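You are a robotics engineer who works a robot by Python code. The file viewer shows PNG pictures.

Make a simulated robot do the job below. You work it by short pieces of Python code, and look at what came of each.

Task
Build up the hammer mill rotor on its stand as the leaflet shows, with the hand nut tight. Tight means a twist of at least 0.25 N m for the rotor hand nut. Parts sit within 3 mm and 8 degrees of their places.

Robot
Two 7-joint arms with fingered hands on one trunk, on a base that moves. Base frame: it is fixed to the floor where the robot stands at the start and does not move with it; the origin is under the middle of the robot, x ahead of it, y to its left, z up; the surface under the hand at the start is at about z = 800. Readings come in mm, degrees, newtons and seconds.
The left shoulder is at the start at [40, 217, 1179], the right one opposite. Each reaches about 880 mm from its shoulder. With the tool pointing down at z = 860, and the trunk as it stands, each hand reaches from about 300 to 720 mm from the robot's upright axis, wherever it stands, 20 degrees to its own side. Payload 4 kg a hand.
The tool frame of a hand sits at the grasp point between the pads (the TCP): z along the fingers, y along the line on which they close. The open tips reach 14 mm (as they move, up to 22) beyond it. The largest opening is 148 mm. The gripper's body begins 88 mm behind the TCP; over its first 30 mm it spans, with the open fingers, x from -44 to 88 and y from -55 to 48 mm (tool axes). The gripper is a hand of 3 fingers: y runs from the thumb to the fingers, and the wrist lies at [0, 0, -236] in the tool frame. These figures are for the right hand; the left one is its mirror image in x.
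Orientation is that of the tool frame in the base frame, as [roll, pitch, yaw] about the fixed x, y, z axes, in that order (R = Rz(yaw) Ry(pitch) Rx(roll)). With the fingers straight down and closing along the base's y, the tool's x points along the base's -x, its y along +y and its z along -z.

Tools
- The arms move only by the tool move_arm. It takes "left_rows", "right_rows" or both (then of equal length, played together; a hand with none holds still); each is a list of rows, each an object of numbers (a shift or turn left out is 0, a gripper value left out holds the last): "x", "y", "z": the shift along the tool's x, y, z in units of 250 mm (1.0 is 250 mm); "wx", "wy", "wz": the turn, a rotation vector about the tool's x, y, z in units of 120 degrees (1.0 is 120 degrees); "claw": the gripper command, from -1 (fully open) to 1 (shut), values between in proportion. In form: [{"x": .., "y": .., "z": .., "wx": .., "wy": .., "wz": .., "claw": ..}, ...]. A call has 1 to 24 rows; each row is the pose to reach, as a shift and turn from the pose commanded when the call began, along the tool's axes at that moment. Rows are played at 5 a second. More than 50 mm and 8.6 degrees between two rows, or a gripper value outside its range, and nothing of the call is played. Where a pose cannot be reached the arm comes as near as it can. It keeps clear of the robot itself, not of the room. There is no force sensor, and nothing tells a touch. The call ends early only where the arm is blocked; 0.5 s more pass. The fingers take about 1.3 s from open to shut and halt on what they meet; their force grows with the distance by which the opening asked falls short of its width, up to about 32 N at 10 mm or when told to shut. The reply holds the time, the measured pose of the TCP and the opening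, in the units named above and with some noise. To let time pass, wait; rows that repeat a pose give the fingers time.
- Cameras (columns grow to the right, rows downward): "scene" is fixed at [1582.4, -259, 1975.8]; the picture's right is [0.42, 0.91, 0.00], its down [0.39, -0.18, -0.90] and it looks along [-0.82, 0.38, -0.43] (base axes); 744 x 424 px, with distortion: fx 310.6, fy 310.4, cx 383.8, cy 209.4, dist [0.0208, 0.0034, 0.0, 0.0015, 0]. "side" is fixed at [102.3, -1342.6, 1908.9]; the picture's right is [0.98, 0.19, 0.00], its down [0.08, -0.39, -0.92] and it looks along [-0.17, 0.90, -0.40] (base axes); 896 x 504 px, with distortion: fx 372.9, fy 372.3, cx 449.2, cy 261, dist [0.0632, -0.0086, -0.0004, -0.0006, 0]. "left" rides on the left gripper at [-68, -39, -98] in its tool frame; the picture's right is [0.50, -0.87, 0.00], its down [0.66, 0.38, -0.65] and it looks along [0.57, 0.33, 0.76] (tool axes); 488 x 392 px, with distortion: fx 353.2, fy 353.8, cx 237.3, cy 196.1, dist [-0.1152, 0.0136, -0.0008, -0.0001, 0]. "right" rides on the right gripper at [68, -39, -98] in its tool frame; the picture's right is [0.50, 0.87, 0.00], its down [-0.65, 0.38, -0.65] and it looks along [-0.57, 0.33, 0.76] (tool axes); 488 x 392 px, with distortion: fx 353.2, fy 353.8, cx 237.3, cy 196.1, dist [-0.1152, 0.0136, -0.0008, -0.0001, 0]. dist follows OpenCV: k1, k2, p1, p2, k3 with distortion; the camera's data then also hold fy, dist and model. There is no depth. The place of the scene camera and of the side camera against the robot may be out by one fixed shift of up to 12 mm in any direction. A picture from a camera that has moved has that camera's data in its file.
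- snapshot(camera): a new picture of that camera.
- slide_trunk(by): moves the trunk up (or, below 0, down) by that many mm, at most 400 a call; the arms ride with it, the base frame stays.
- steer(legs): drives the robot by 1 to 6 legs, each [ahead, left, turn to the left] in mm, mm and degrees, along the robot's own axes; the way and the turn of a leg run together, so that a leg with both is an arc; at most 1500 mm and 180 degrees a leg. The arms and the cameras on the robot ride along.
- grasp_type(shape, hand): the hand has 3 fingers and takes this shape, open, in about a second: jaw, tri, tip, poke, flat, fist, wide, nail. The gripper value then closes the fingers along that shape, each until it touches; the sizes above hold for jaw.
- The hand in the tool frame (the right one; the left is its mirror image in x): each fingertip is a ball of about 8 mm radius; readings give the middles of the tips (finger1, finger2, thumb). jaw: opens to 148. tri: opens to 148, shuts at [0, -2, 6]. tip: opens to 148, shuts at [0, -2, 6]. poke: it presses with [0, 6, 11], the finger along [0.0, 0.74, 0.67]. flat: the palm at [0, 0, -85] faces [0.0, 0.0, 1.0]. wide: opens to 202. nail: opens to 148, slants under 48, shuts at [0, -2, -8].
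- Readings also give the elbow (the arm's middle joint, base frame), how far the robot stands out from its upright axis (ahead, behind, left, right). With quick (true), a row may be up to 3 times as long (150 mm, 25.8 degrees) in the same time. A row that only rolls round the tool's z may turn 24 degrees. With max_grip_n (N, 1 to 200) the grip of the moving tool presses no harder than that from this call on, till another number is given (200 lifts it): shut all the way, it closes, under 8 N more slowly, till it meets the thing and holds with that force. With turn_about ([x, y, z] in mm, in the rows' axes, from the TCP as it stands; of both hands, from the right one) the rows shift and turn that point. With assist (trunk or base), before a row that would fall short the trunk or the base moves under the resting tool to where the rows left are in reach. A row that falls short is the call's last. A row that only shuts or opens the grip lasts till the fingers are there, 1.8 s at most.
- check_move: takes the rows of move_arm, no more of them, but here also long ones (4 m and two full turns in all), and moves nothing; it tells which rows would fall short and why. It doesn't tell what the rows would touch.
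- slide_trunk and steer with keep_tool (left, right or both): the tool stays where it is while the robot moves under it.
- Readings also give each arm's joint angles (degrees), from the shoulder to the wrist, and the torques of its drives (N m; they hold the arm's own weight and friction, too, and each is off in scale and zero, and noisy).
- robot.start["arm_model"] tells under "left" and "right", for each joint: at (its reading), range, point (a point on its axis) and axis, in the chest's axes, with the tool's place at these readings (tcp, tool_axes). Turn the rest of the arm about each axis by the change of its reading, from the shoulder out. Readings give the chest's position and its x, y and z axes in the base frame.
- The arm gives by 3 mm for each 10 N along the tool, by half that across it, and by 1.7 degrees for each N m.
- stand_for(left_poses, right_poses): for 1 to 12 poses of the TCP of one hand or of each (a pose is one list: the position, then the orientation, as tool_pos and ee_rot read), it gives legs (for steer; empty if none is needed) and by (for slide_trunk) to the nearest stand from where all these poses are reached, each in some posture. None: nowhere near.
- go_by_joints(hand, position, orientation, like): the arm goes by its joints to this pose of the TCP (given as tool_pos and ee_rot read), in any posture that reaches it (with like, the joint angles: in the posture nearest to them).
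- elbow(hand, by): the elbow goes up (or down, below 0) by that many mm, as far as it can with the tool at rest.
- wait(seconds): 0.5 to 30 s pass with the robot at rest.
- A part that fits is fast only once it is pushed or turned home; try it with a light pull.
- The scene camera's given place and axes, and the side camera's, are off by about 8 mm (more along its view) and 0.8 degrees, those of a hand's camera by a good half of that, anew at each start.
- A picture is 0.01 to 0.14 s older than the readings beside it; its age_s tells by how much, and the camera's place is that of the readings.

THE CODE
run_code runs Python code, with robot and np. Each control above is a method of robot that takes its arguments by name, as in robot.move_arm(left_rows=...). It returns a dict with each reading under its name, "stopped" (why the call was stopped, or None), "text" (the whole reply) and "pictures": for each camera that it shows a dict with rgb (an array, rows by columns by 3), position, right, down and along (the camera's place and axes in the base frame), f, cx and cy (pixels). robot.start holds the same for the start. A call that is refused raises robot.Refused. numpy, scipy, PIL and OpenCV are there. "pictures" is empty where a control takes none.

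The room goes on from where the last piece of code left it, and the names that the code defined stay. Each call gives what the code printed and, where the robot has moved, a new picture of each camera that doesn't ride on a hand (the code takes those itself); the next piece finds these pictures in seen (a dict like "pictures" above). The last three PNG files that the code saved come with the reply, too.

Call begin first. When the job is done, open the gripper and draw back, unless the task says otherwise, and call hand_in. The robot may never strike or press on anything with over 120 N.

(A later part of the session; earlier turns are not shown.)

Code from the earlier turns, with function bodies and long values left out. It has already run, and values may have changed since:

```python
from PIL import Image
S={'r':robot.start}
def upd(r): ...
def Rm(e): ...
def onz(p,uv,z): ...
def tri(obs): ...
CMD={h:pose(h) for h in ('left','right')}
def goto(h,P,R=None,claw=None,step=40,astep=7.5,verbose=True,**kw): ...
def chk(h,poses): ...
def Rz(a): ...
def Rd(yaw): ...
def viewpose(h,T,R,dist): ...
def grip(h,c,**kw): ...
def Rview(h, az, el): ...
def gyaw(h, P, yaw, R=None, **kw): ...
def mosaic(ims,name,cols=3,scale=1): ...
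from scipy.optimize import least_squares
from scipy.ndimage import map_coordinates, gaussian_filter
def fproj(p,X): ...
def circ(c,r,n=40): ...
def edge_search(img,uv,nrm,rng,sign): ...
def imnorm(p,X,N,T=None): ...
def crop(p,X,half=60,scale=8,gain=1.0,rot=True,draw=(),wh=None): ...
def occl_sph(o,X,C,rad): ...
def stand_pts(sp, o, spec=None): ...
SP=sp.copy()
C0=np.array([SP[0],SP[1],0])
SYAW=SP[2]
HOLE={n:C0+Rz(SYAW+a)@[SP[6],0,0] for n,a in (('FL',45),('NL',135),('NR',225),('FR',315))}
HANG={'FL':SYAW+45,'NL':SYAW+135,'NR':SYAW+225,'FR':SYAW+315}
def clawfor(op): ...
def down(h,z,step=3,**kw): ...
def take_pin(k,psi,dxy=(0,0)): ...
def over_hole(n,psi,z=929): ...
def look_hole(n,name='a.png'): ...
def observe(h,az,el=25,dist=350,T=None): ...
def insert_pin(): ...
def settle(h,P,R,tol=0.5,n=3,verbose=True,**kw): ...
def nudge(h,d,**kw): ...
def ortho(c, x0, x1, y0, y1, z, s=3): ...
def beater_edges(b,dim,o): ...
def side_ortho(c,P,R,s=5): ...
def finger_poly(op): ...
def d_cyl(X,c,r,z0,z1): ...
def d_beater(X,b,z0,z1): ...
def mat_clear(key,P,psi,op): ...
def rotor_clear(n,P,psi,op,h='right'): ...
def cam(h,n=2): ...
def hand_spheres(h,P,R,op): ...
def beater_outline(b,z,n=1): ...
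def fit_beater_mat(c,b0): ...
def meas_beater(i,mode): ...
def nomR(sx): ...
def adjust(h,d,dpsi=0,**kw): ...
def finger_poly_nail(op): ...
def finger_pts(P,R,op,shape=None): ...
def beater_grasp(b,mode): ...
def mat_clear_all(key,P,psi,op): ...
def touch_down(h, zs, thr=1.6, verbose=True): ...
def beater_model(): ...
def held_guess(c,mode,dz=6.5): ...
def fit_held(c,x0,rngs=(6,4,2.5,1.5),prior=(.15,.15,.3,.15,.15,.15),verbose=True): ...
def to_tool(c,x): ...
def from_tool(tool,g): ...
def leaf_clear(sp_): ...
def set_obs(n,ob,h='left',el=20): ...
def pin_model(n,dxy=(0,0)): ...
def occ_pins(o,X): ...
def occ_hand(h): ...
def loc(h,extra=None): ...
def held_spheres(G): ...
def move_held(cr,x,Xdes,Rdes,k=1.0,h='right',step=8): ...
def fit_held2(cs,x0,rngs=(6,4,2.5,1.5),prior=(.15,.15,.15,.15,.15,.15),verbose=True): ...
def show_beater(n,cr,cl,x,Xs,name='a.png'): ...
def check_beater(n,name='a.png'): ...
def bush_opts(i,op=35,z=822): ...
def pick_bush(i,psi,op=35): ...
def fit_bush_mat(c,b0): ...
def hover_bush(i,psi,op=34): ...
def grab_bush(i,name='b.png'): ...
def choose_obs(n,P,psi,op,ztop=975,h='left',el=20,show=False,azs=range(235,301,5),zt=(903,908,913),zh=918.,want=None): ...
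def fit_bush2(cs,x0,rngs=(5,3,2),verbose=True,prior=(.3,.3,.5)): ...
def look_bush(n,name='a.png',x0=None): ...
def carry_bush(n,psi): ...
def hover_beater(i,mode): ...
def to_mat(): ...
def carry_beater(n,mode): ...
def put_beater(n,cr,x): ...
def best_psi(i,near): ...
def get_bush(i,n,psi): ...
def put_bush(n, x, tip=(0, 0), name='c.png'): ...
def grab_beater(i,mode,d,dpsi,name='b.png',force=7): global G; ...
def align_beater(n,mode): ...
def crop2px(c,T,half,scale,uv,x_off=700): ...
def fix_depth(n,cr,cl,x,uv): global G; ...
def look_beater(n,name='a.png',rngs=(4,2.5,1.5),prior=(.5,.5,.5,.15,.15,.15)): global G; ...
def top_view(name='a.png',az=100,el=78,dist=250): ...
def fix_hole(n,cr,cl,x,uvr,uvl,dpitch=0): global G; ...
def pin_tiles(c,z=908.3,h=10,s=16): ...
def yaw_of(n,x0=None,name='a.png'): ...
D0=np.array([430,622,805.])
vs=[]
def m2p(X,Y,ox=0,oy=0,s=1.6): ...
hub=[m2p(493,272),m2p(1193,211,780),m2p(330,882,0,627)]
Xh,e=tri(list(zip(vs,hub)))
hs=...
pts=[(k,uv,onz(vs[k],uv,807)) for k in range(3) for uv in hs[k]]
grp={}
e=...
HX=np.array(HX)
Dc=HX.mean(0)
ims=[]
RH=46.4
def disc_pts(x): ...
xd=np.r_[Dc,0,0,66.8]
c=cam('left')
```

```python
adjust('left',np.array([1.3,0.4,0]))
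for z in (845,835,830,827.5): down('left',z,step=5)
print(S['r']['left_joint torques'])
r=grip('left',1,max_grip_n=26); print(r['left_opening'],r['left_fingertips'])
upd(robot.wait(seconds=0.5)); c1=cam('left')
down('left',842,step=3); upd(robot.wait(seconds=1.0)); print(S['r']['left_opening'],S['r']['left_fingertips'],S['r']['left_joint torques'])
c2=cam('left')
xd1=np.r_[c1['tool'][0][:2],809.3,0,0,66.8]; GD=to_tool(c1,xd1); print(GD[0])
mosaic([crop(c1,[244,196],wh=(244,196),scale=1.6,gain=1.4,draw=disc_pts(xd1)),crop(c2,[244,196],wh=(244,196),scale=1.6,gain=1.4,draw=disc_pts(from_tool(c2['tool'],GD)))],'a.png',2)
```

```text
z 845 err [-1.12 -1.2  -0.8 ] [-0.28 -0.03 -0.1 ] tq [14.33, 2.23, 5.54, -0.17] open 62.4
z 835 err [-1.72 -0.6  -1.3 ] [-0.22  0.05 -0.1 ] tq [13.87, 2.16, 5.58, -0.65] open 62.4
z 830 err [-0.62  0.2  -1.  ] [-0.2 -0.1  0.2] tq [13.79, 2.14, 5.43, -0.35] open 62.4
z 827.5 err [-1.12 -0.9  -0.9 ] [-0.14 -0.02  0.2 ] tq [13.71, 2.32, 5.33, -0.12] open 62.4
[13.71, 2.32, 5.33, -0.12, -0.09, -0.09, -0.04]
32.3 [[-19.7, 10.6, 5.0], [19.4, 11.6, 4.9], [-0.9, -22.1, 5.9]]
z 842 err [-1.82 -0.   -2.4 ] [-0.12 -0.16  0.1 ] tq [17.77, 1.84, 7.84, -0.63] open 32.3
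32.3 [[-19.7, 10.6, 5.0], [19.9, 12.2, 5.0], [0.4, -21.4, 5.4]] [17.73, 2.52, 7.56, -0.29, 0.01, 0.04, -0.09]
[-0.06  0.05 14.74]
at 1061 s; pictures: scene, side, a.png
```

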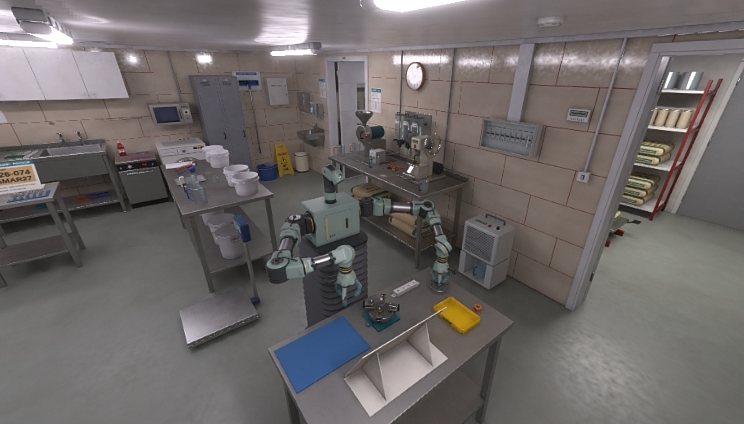

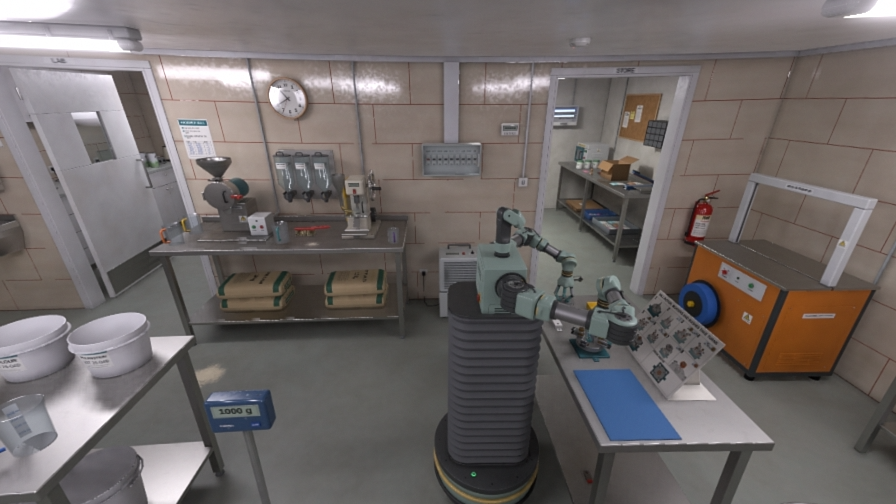

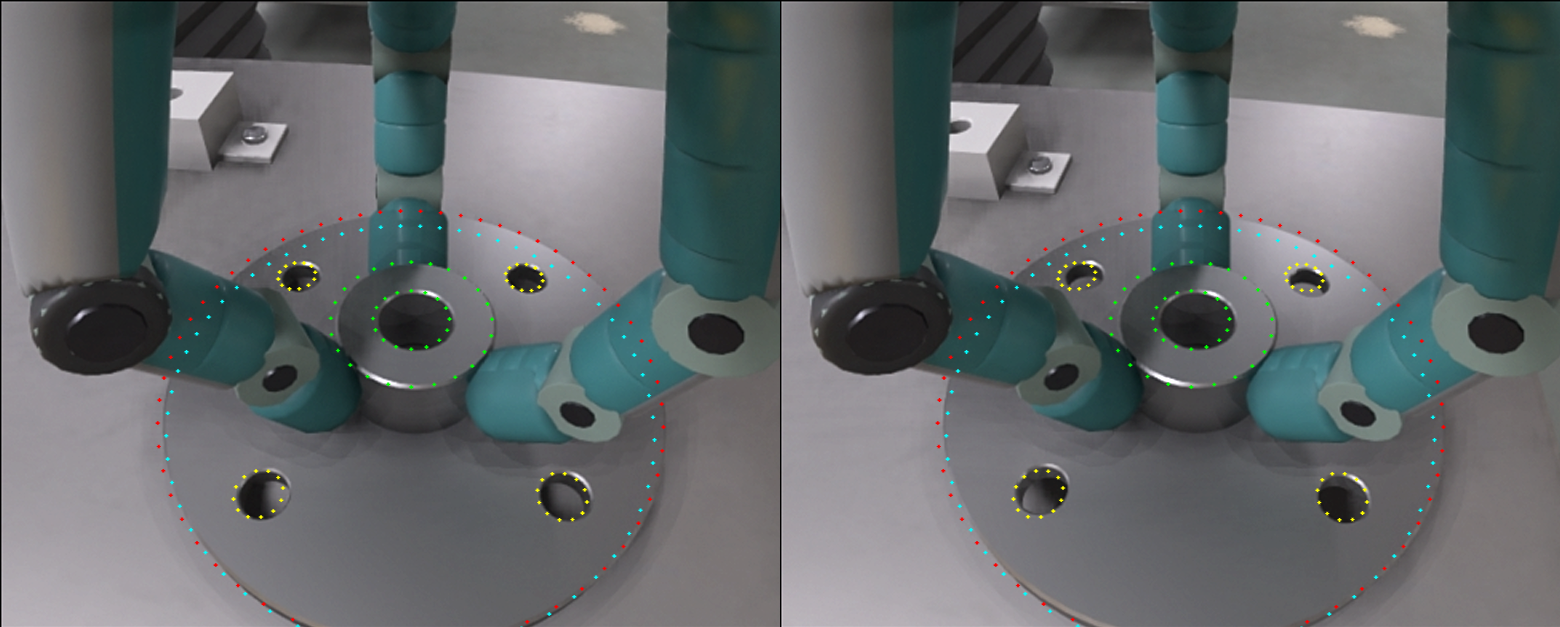

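```python
goto('left',CMD['left'][0]*[1,1,0]+[0,0,900],step=12,verbose=False); goto('left',CMD['left'][0]*[1,1,0]+[0,0,1000],step=25)
T=C0+[0,0,920]
for az,el in [(104,12),(60,12),(130,12),(104,5)]:
    R=Rview('right',az,el); P=viewpose('right',T,R,290); print(az,el,P,chk('right',[(P,R)]))
print(chk('left',[(C0+[0,0,1000],Rd(44)),(C0+[0,0,918],Rd(44))]))
```

```text
left at [396.5 644.1 997.8] [-179.7   -0.1 -128.1] err [-1.02  1.4  -2.2 ] [-0.26 -0.17  0.1 ] open 31.9 q [ 106.   67. -109.   94. -116.  102.  -55.]
104 12 [522.21  75.37 949.59] every row is in reach
right fingertips at the last pose, as now bent (base frame): [[489.0, 55.0, 931.0], [512.0, 114.0, 971.0], [562.0, 72.0, 931.0]]
60 12 [401.96  92.06 949.59] right hand would fall short: row 1 (row 1: joint 4 at its end (1 is at the shoulder); short by 16.0 mm and 8.0 degrees; the last pose is in reach with the trunk moved by 100.0 mm; with assist the robot looks for a place from which the rows are in reach)
right fingertips at the last pose, as now bent (base frame): [[363.0, 100.0, 931.0], [421.0, 126.0, 971.0], [428.0, 62.0, 931.0]]
130 12 [587.1  108.58 949.59] every row is in reach
right fingertips at the last pose, as now bent (base frame): [[567.0, 76.0, 931.0], [562.0, 139.0, 971.0], [625.0, 124.0, 931.0]]
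104 5 [522.79  73.04 929.62] every row is in reach
right fingertips at the last pose, as now bent (base frame): [[489.0, 54.0, 910.0], [514.0, 109.0, 955.0], [562.0, 72.0, 909.0]]
every row is in reach
left fingertips at the last pose, as now bent (base frame): [[488.0, 255.0, 913.0], [459.0, 227.0, 913.0], [496.0, 218.0, 913.0]]
at 1064 s; pictures: scene, side
```

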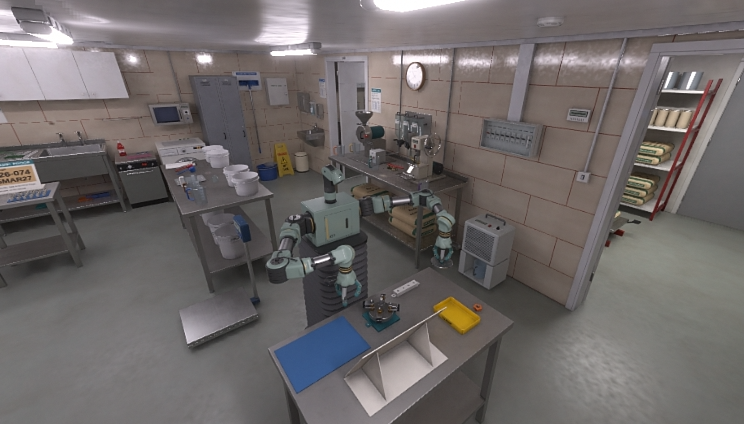

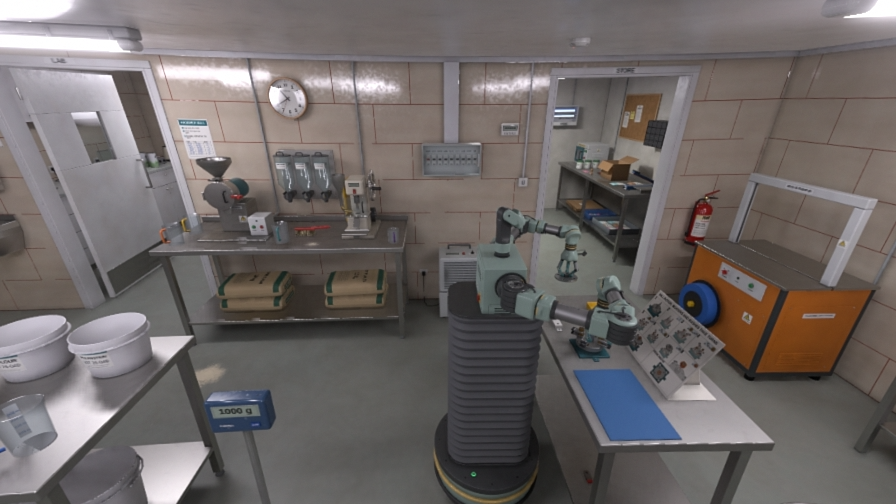

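```python
grip('right',clawfor(135))
R=Rview('right',104,14); P=viewpose('right',C0+[0,0,915],R,280); gyaw('right',P,74,R)
gyaw('left',C0+[0,0,1000],44.0,step=25)
goto('left',C0+[0,0,972],step=8); upd(robot.wait(seconds=0.7))
def disc_spheres(xd):
    R=Rm(xd[3:]); return np.vstack([xd[:3]+circ([0,0,-3],r,k)[0]@R.T for r,k in ((0.1,1),(25,8),(50,16))])
def look_disc(name='a.png',hz=None):
    upd(robot.wait(seconds=0.5)); cl0=cam('left'); xd=from_tool(cl0['tool'],GD); ex=disc_spheres(xd)
    cr=loc('right',ex); return cr,cl0,xd
cr,cl,xd=look_disc()
pm=np.vstack([pin_model(m) for m in HOLE]+[circ(C0+[0,0,938],5.5,16)[0]])
mosaic([crop(cr,C0+[0,0,915],wh=(130,100),scale=4.5,gain=1.4,draw=disc_pts(xd)[:3]+[(pm,(255,0,255))])],'a.png',1)
mosaic([crop(cl,[244,196],wh=(244,196),scale=2.5,gain=1.4,draw=disc_pts(xd)+[(pm,(255,0,255))])],'b.png',1); print(xd)
```

```text
right at [519.   86.5 946.8] [ 160.8   29.8 -111.1] err [-0.58  0.62 -1.01] [-0.21 -0.13  0.03] open 134.7 q [  66.   48.  -70.  105. -106.   81.   55.]
left at [483.1 231.8 999.3] [ 180.    0. -136.] err [ 0.36 -0.72 -0.7 ] [ 0.  0. -0.] open 30.0 q [  97.   17.  -97.   99. -116.  101.   -8.]
left at [482.  232.  972.9] [ 180.    0. -136.] err [-0.74 -0.52  0.9 ] [ 0.  0. -0.] open 30.0 q [  94.   17.  -98.   99. -117.   99.   -6.]
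locate right 94 [-0.48 -0.41 -0.14  0.01 -0.02  0.13] med 0.13
[482.69 233.44 958.51   0.14  -0.23  59.01]
at 1076 s; pictures: scene, side, a.png, b.png
```

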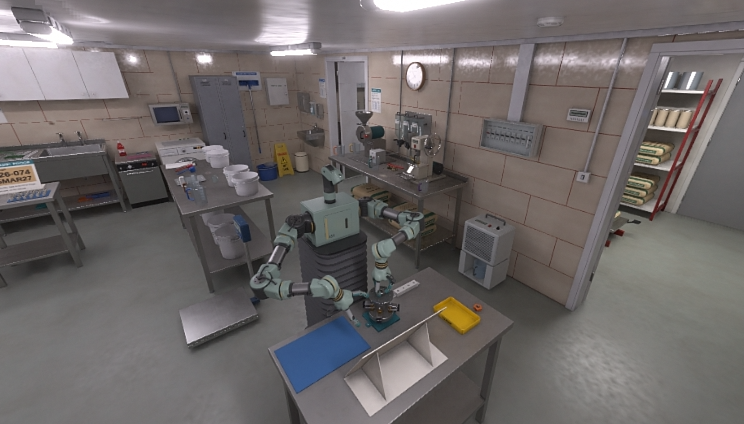

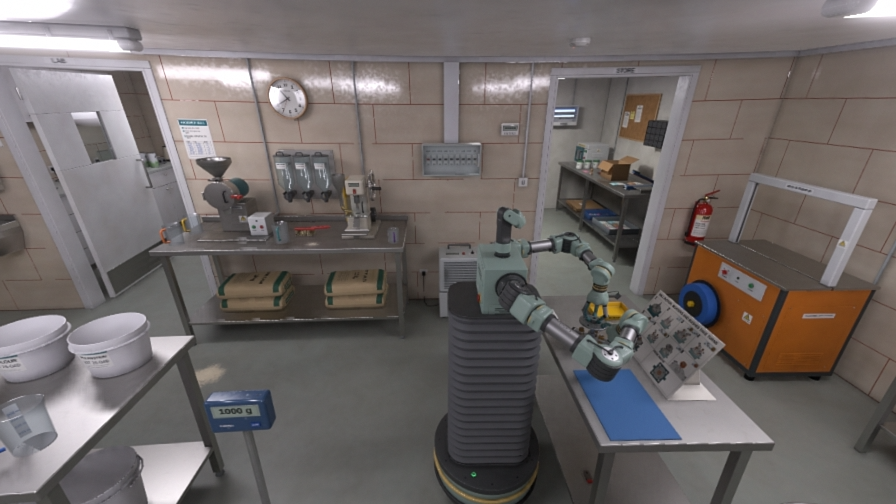

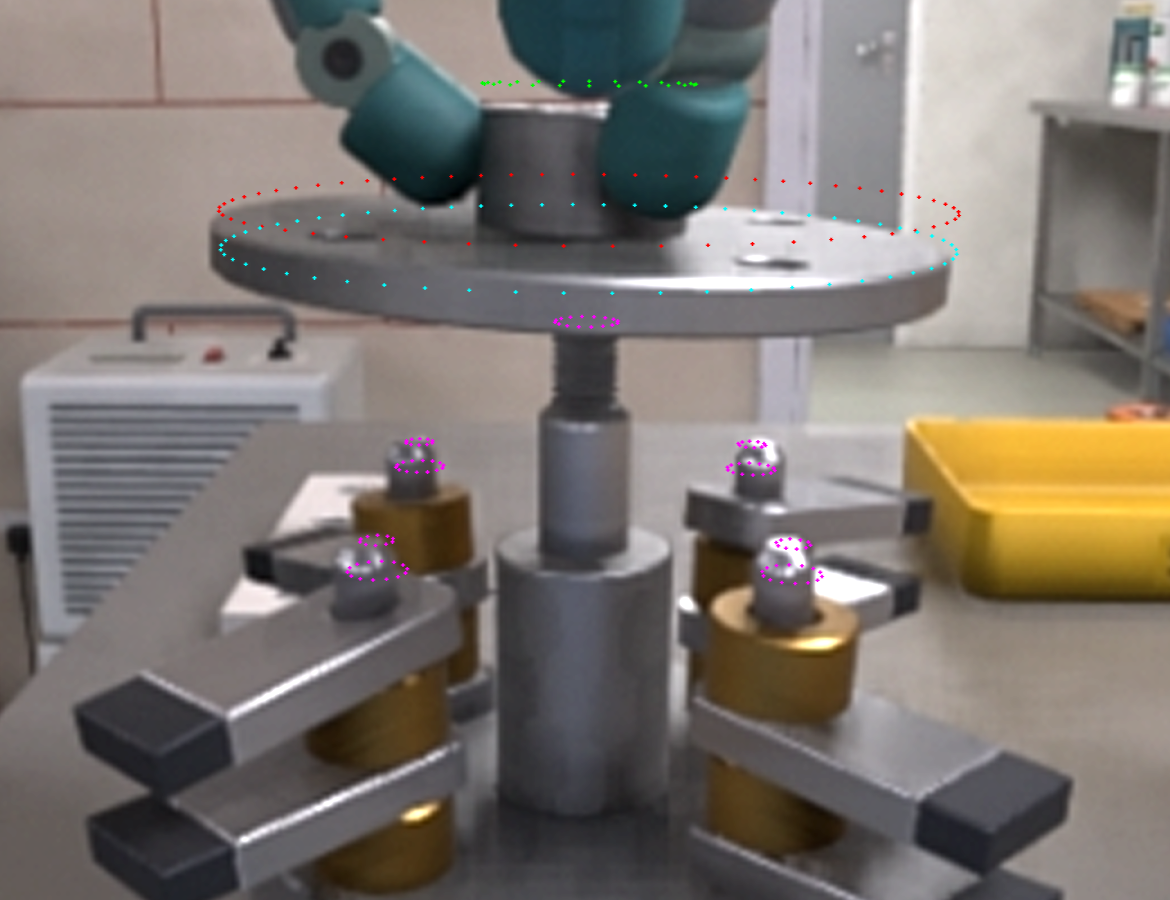

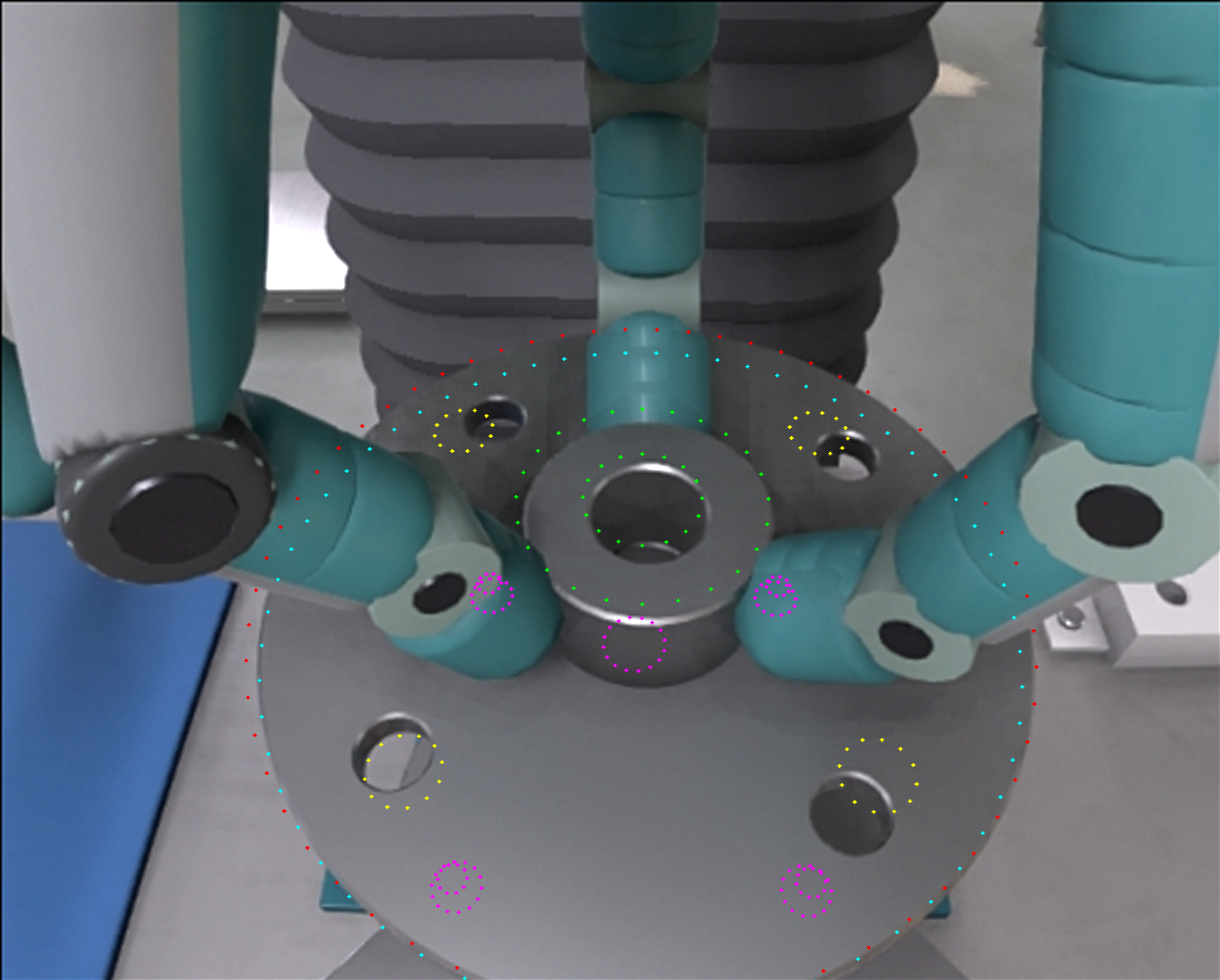

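```python
def cpx(c,T,wh,scale,uv):
    u0=fproj(c,T)[0] if len(T)==3 else np.array(T,float); return u0+np.array(wh)-np.array(uv)/scale
def disc_local(k): a=np.radians(90*k); return np.array([RH*np.cos(a),RH*np.sin(a),0])   # k=0 FL,1 NL,2 NR,3 FR
L=lambda uv: cpx(cl,[244,196],(244,196),2.5,uv); Rr=lambda uv: cpx(cr,C0+[0,0,915],(130,100),4.5,uv)
obsL=[(disc_local(2),L((496,420))),(disc_local(1),L((849,455))),(disc_local(3),L((393,753))),(disc_local(0),L((852,813))),(np.array([0,0,20]),L((650,512)))]
def pnp(c,obs,x0):
    M=np.array([o[0] for o in obs]); U=np.array([o[1] for o in obs])
    s=least_squares(lambda x:(fproj(c,x[:3]+M@Rm(x[3:]).T)-U).ravel(),x0); print('pnp',s.x,np.abs(s.fun).max().round(2)); return s.x
x1=pnp(cl,obsL,xd); GD=to_tool(cl,x1); print(GD[0],S['r']['left_opening'],S['r']['left_fingertips'])
mosaic([crop(cr,C0+[0,0,915],wh=(130,100),scale=4.5,gain=1.4,draw=disc_pts(x1)+[(pm,(255,0,255))])],'a.png',1)
mosaic([crop(cl,[244,196],wh=(244,196),scale=2.5,gain=1.4,draw=disc_pts(x1)+[(pm,(255,0,255))])],'b.png',1)
```

```text
pnp [482.75 234.64 956.39   1.69   1.31  51.68] 0.46
[-0.94  0.87 16.86] 30.4 [[-19.0, 12.8, 4.8], [18.6, 11.7, 4.9], [0.3, -22.5, 6.1]]
at 1076 s; pictures: a.png, b.png
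```

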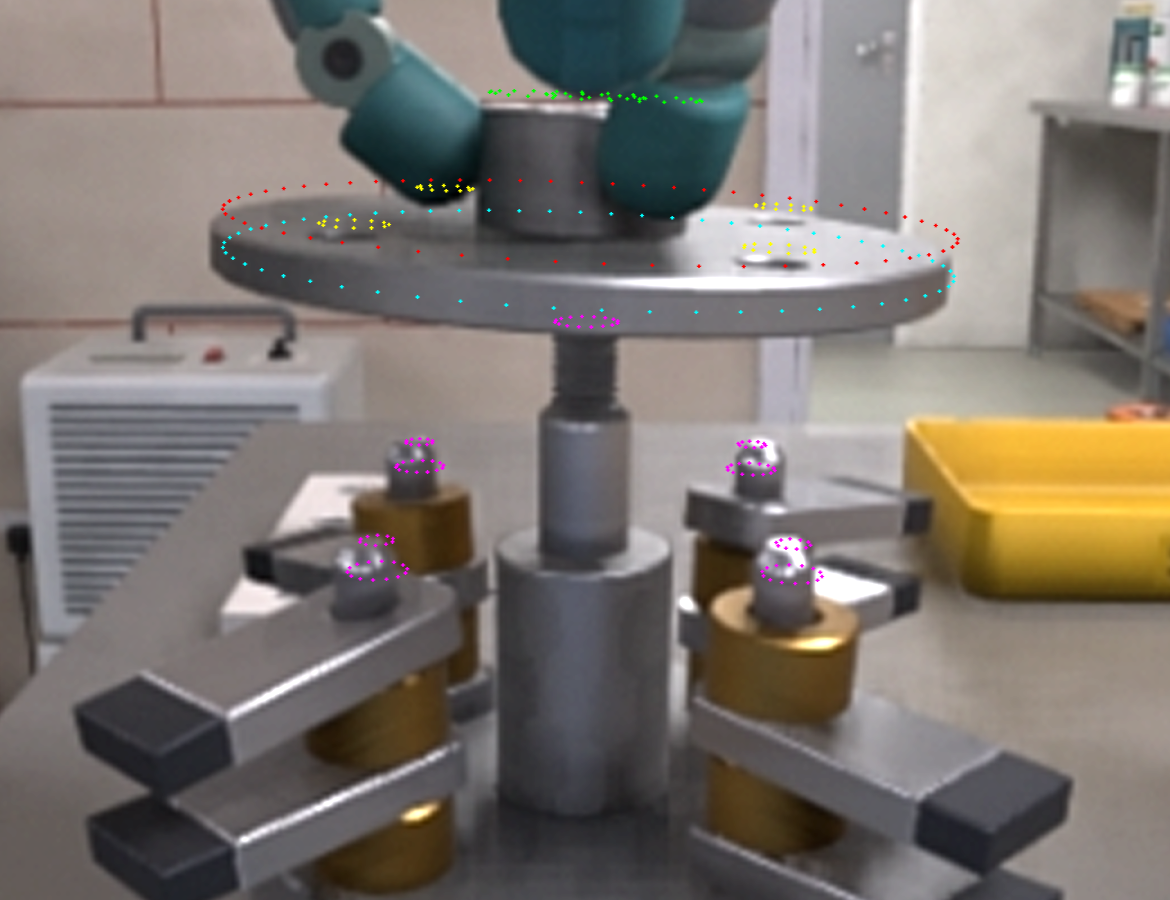

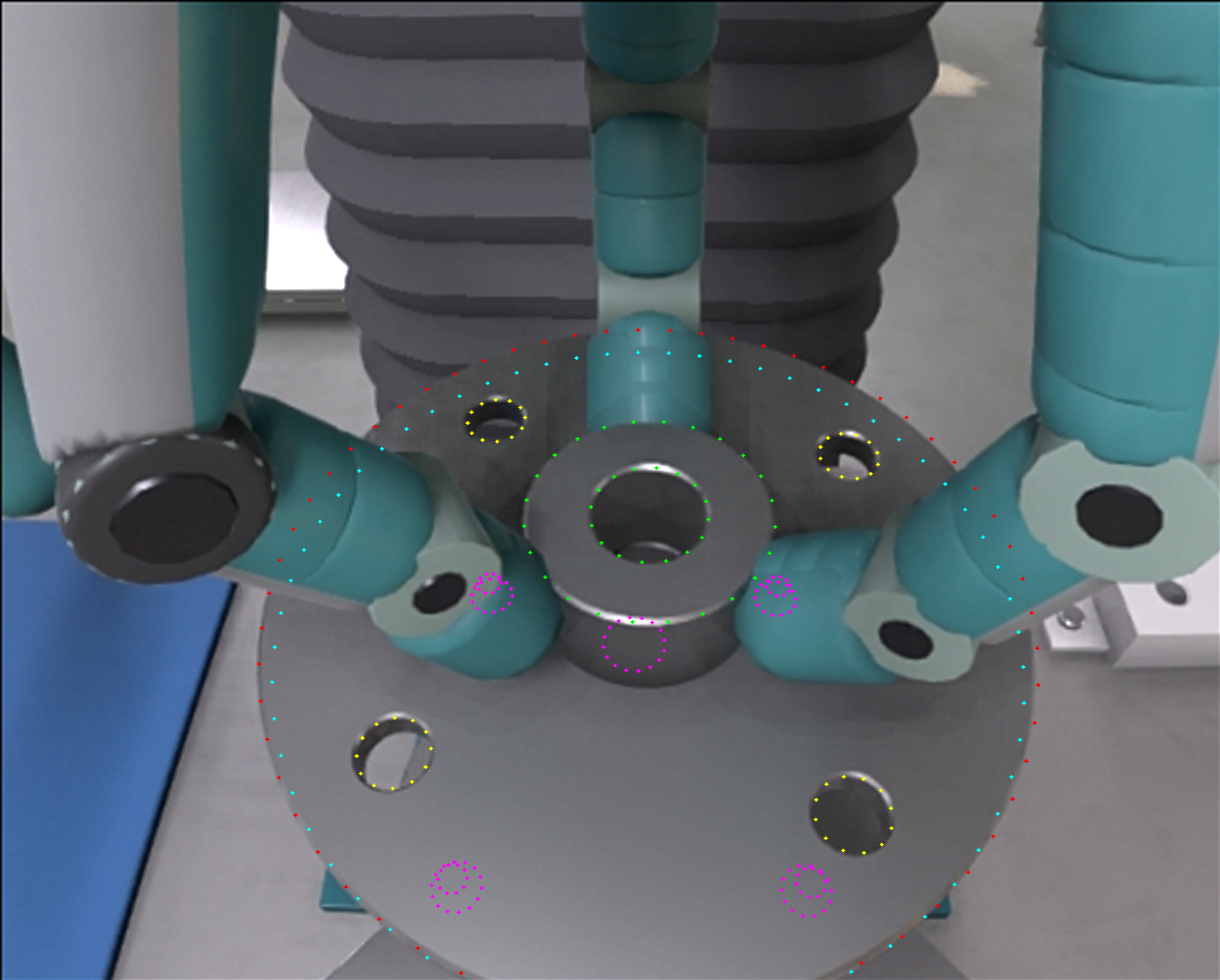

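```python
print(SP)
Xs_=stand_pts(SP,cl['position'])[0]
Image.fromarray(np.hstack([crop(cl,L((340,900)),30,10,1.6,draw=[(Xs_,(255,0,0))]),crop(cl,L((935,905)),30,10,1.6,draw=[(Xs_,(255,0,0))])])).save('c.png')
```

```text
[482.74 232.52  14.04 851.06  62.66 830.24  46.61   5.55  70.3  810.   800.94  16.06 898.  ]
at 1076 s; pictures: c.png
```

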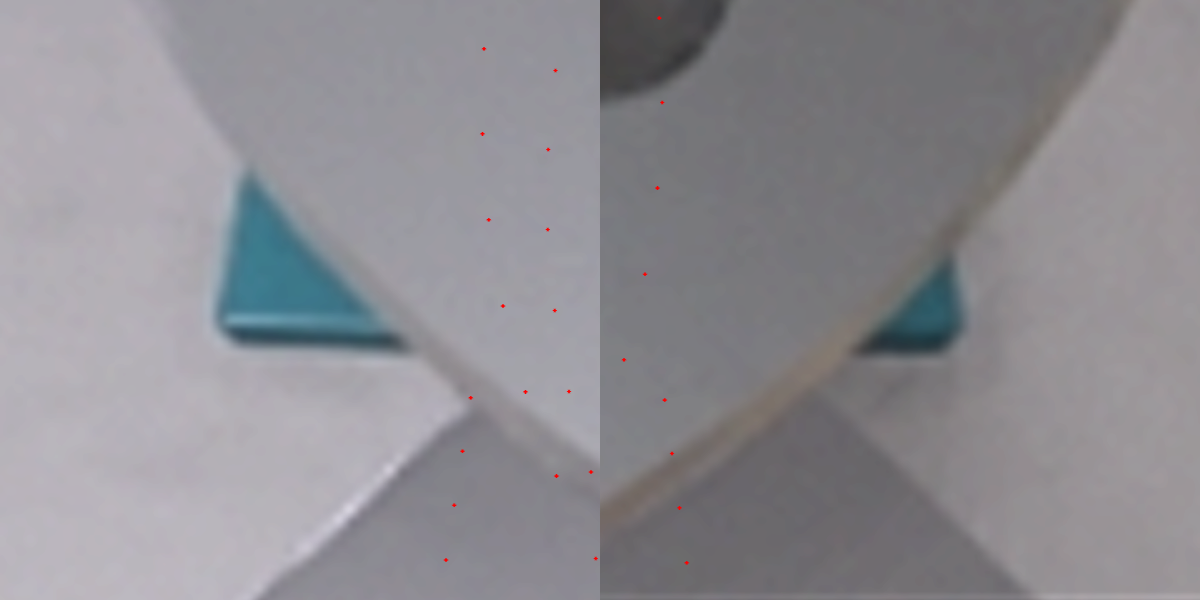

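```python
pa=np.ravel(onz(cl,cpx(cl,L((340,900)),(30,30),10,(218,322)),807)); pb=np.ravel(onz(cl,cpx(cl,L((935,905)),(30,30),10,(363,326)),807))
e1=Rz(SYAW)@[1,0,0]; e2=Rz(SYAW)@[0,1,0]
print(pa,pb,(pa-C0)@e1,(pa-C0)@e2,(pb-C0)@e1,(pb-C0)@e2, np.degrees(np.arctan2(*(pb-pa)[1::-1])))
dlat=((pa+pb)/2-C0)@e2; print('lateral error',dlat)
x2=x1.copy(); x2[:3]+=-dlat*e2-1.4*e1+[0,0,-2]; print(x2,(x2[:3]-C0)@e1,(x2[:3]-C0)@e2)
OFFL=x2[:3]-x1[:3]
def fit_disc(c,x0,rngs=(3,2,1.5),verbose=True):
    img=gaussian_filter(c['rgb'].astype(float).mean(2),0.7); x=np.array(x0,float); F=finger_pts(*c['tool'],c['op'],'tri')
    Ms=[circ([0,0,-0.3],62.0,72),circ([0,0,19.7],18,36),circ([0,0,19.6],8.9,24)]+[circ(disc_local(k)-[0,0,0.3],5.6,16) for k in range(4)]
    M=np.vstack([m[0] for m in Ms]); N=np.vstack([m[1] for m in Ms])
    for rng in rngs:
        R=Rm(x[3:]); X=x[:3]+M@R.T; uv,n_=imnorm(c,X,N@R.T); e,g=edge_search(img,uv,n_,rng,0); ok=(g>2.5)&~occl_sph(c['position'],X,F,12.0)
        s=least_squares(lambda x:np.r_[np.sum((fproj(c,x[:3]+M[ok]@Rm(x[3:]).T)-e[ok])*n_[ok],1),(x-x0)*[.3,.3,.5,.5,.5,.1]],x,loss='soft_l1',f_scale=0.6); x=s.x
    if verbose: print('disc',ok.sum(),x,'med',np.median(np.abs(s.fun)).round(2),'in tool',to_tool(c,x)[0])
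    return x
x1f=fit_disc(cl,x1)
```

```text
[517.45 147.71 807.  ] [472.46 326.95 807.  ] 13.102309190969128 -90.69634388365229 12.94098827115845 94.10135934077671 104.09051117325582
lateral error 1.7025077285622345
[481.8  232.65 954.39   1.69   1.31  51.68] -0.8729983888267107 0.35302346135738916
disc 135 [483.09 234.39 956.59   1.41   1.62  51.82] med 0.26 in tool [-1.01  0.45 16.66]
at 1076 s; pictures: none, as the robot has not moved
```

```python
def see_disc(name='a.png',nameb='b.png'):
    global GD
    cr,cl,xd=look_disc(); xl=fit_disc(cl,xd,rngs=(4,2.5,1.5)); GD=to_tool(cl,xl); xt=xl.copy(); xt[:3]+=OFFL
    print('true',xt[:3]-C0,xt[3:],'open',S['r']['left_opening'],'tq',S['r']['left_joint torques'][:4])
    mosaic([crop(cr,C0+[0,0,910],wh=(130,90),scale=4.5,gain=1.4,draw=disc_pts(xt)+[(pm,(255,0,255))])],name,1)
    mosaic([crop(cl,[244,170],wh=(180,150),scale=3,gain=1.4,draw=disc_pts(xl))],nameb,1)
    return cr,cl,xl,xt
def move_disc(cl,xl,z,yaw=58.5,k=1.0,dxy=(0,0),step=3):
    return move_held(cl,xl,C0+[dxy[0],dxy[1],z]-OFFL,Rz(yaw),k,h='left',step=step)
move_disc(cl,(x1+x1f)/2,949.5)
cr,cl,xl,xt=see_disc()
```

```text
move [ 0.29 -0.15 -5.01] [ 0.32 -2.11  6.77]
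locate right 94 [-0.45 -0.41 -0.17  0.01 -0.04  0.13] med 0.16
disc 143 [484.87 234.7  949.     0.18   0.28  57.97] med 0.26 in tool [-1.14 -0.12 16.65]
true [  1.19   0.18 947.  ] [ 0.18  0.28 57.97] open 30.8 tq [22.64, 1.06, 8.54, -0.53]
at 1077 s; pictures: scene, side, a.png, b.png
```

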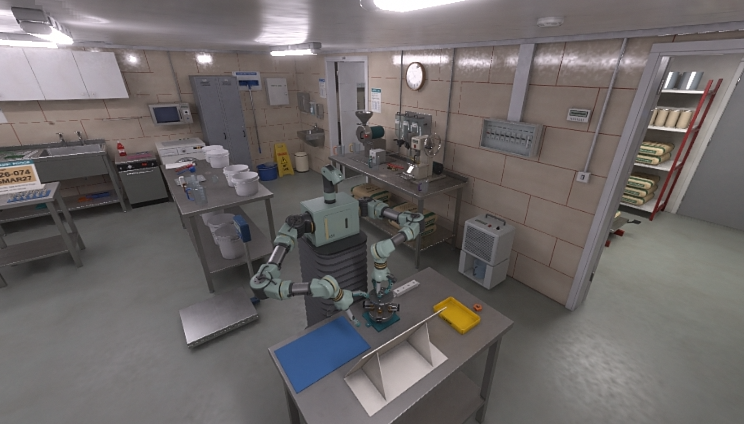

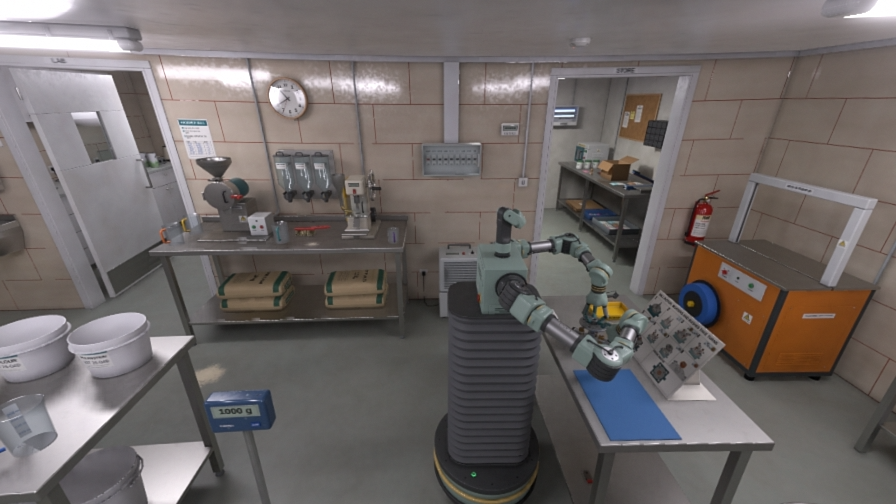

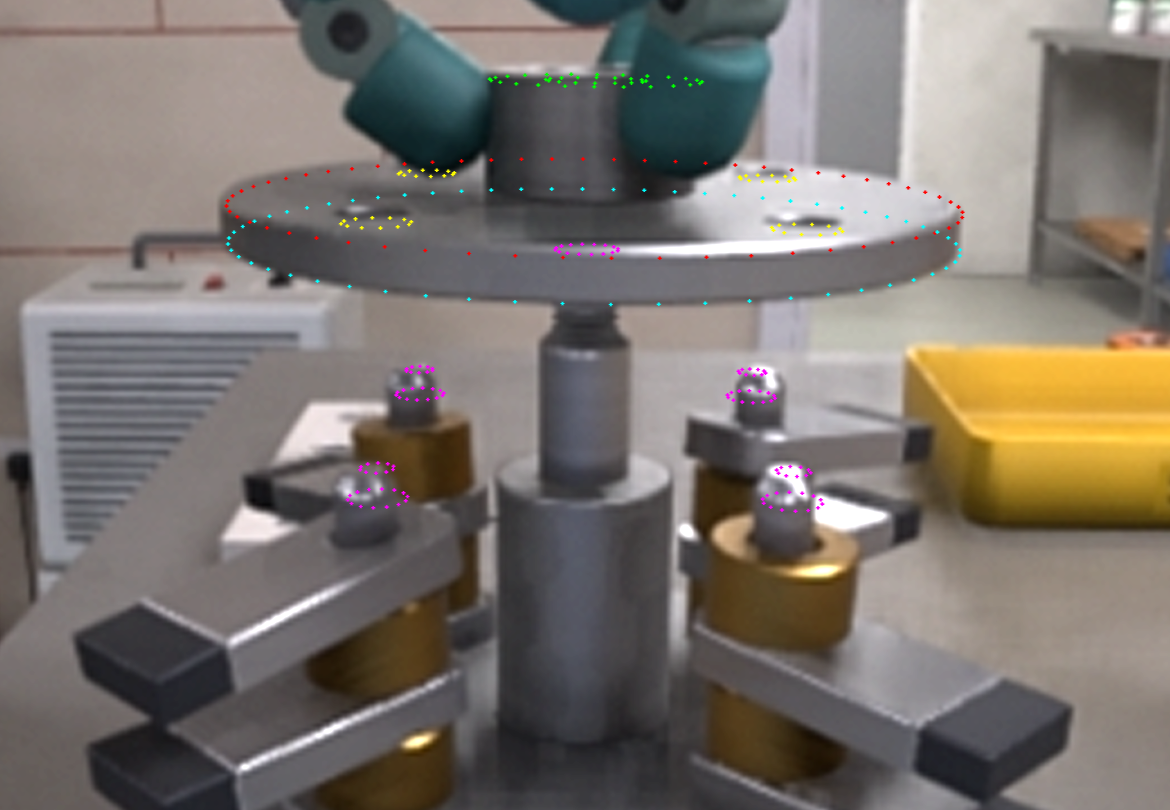

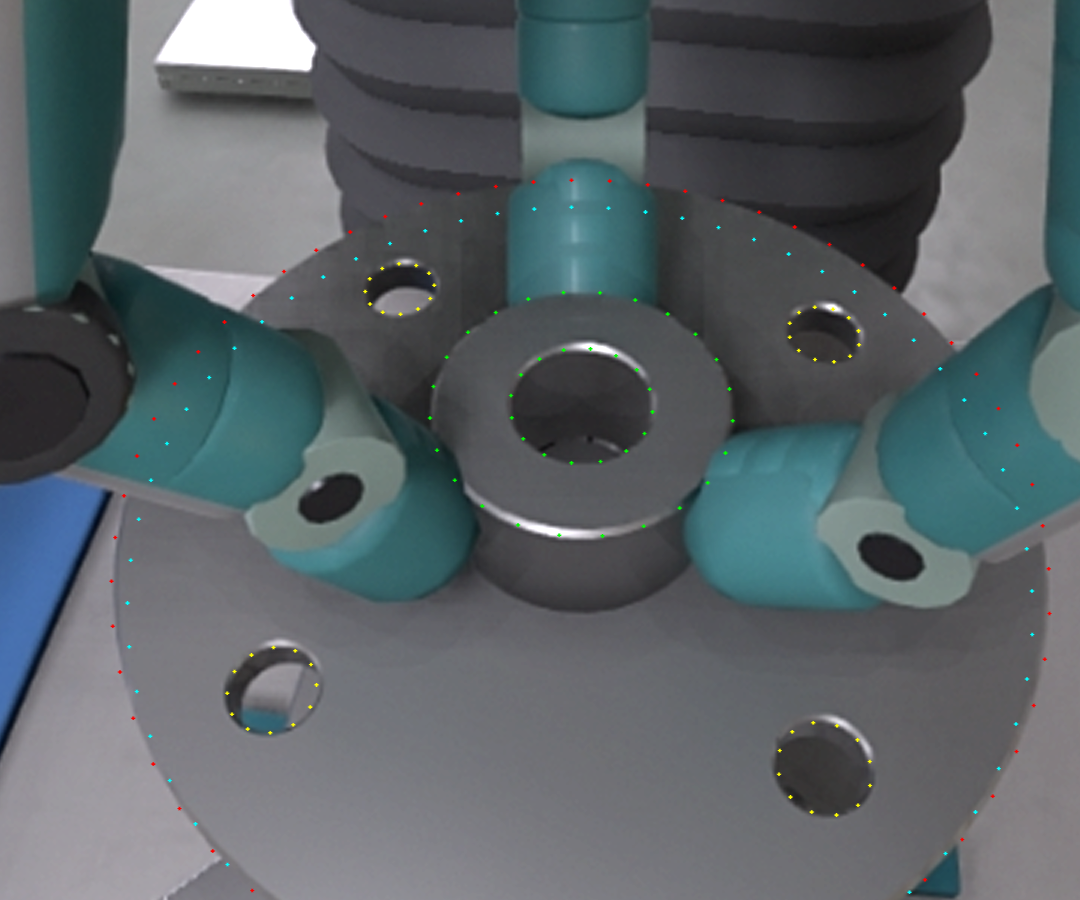

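```python
adjust('left',-0.6*e1,0.5)
z0=CMD['left'][0][2]; zd0=948.3   # disc top at z0
def disc_down(zs,thr=3.0):
    for z in zs:
        e=down('left',z0+z-zd0,step=3)
        if e[2]>thr: print('contact'); return False
    return True
ok=disc_down([944,940,934,929,926,922,919])
cr,cl,xl,xt=see_disc()
```

```text
z 962.6870378474621 err [-0.04  1.08 -0.29] [-0.18  0.2   0.01] tq [22.11, 1.7, 8.76, -0.78] open 31.5
z 958.6870378474621 err [-1.94  0.58  0.11] [-0.18  0.2   0.01] tq [21.72, 1.71, 8.44, -0.44] open 31.5
z 952.6870378474621 err [-0.84  0.08  0.01] [-0.18  0.2   0.01] tq [21.83, 0.81, 8.18, -0.39] open 31.5
z 947.6870378474621 err [-0.74  0.08 -0.99] [-0.18  0.2   0.01] tq [22.1, 1.82, 8.57, -0.17] open 31.5
z 944.6870378474621 err [-1.74 -0.82  0.81] [-0.18  0.2   0.01] tq [22.04, 0.49, 8.65, -0.56] open 31.5
z 940.6870378474621 err [-1.34 -0.32  0.01] [-0.12  0.27  0.11] tq [21.93, 1.37, 9.0, -0.67] open 31.5
z 937.6870378474621 err [-1.44 -0.52  0.51] [-0.04  0.21  0.02] tq [21.8, 1.78, 8.52, 0.06] open 31.5
locate right 89 [-0.32 -0.39 -0.05  0.02 -0.08  0.15] med 0.16
disc 138 [485.16 233.92 921.03  -0.32  -0.43  57.19] med 0.27 in tool [-1.32 -0.73 16.88]
true [  1.47  -0.59 919.03] [-0.32 -0.43 57.19] open 31.5 tq [22.3, 1.61, 8.63, -0.1]
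at 1084 s; pictures: scene, side, a.png, b.png
```

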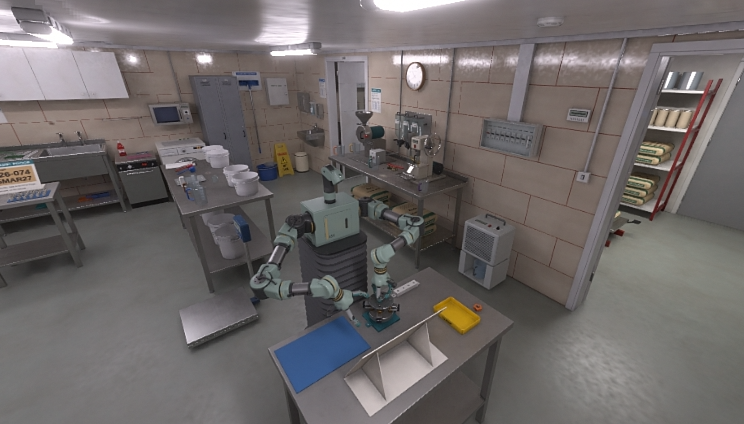

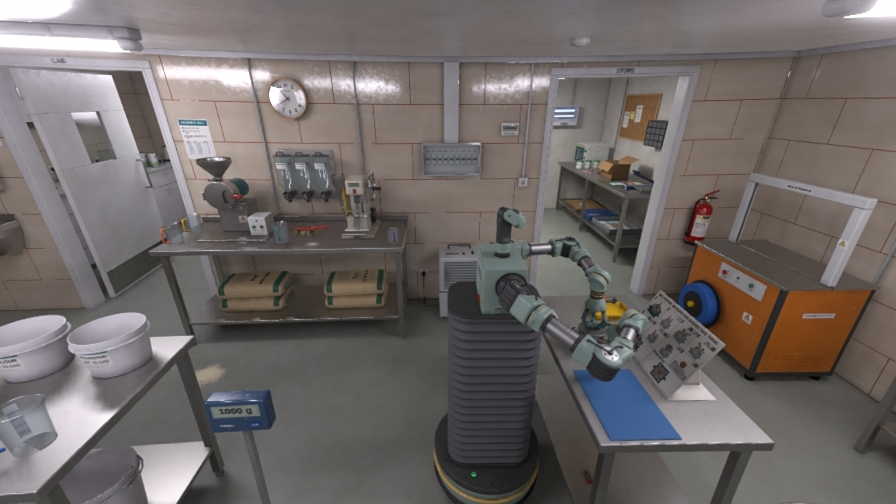

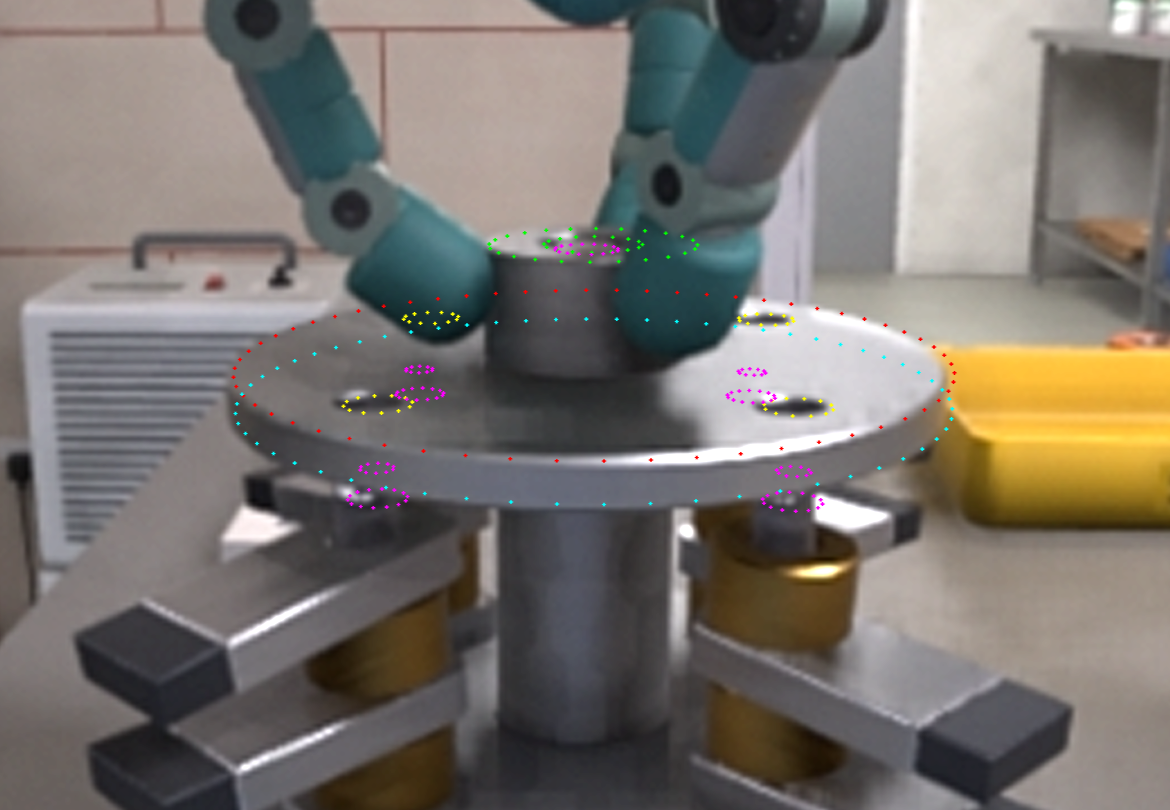

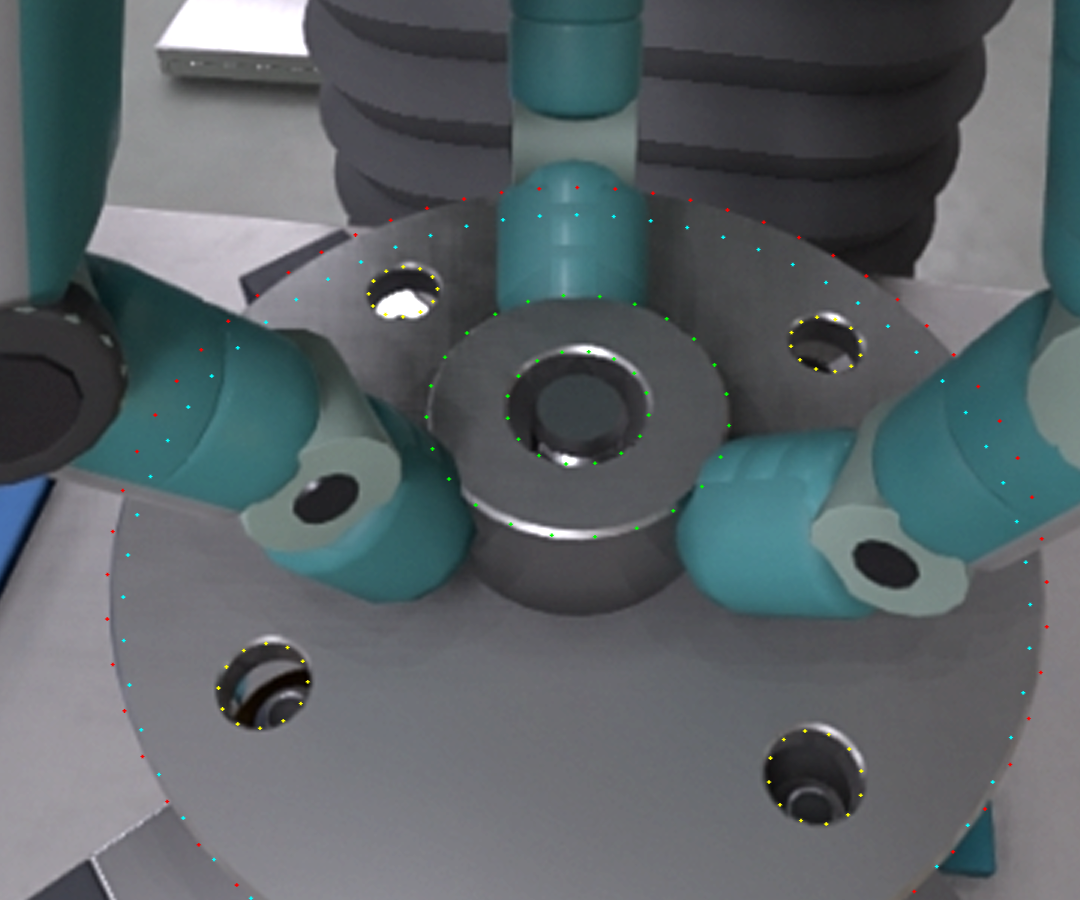

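```python
B=lambda uv: cpx(cl,[244,170],(180,150),3,uv)
for m,k,uv in [('FR',3,(285,711)),('FL',0,(812,805))]:
    X=np.ravel(onz(cl,B(uv),xl[2]-(xt[2]-908.3))); H=xl[:3]+Rm(xl[3:])@(disc_local(k)-[0,0,7]); d=X-H
    ur=Rz(HANG[m])@[1,0,0]; ut=Rz(HANG[m]+90)@[1,0,0]; print(m,d,'radial',d@ur,'tangential',d@ut)
```

```text
FR [-0.97 -0.14 -3.99] radial -0.7602049886605843 tangential -0.6219468064345081
FL [-0.63  1.69 -4.08] radial 1.1193072928441603 tangential 1.4114702374073012
at 1084 s; pictures: none, as the robot has not moved
```

```python
adjust('left',np.zeros(3),0.8)
ok=disc_down([916,914,912,910,908],thr=2.6)
cr,cl,xl,xt=see_disc()
```

```text
z 934.6870378474621 err [-0.54  0.48  1.41] [-0.29 -0.11  0.1 ] tq [21.73, 1.11, 8.39, -0.55] open 31.4
z 932.6870378474621 err [-2.44  0.68  1.01] [-0.29 -0.11  0.1 ] tq [21.87, 1.01, 8.2, -0.7] open 31.4
z 930.6870378474621 err [-0.94  0.18 -0.09] [-0.29 -0.11  0.1 ] tq [21.69, 0.61, 8.58, 0.21] open 31.4
z 928.6870378474621 err [-0.34  0.78 -0.29] [-0.29 -0.11  0.1 ] tq [22.16, 0.65, 8.57, -0.11] open 31.4
z 926.6870378474621 err [-1.94 -0.92 -0.79] [-0.37 -0.04  0.1 ] tq [21.66, 1.28, 8.45, -0.13] open 31.4
locate right 81 [-0.49 -0.28 -0.09  0.05 -0.01  0.13] med 0.11
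disc 134 [482.92 233.25 908.87  -1.15  -0.88  58.23] med 0.29 in tool [-1.02 -0.58 17.01]
true [ -0.76  -1.26 906.87] [-1.15 -0.88 58.23] open 31.4 tq [22.19, 1.4, 8.49, 0.11]
at 1088 s; pictures: scene, side, a.png, b.png
```

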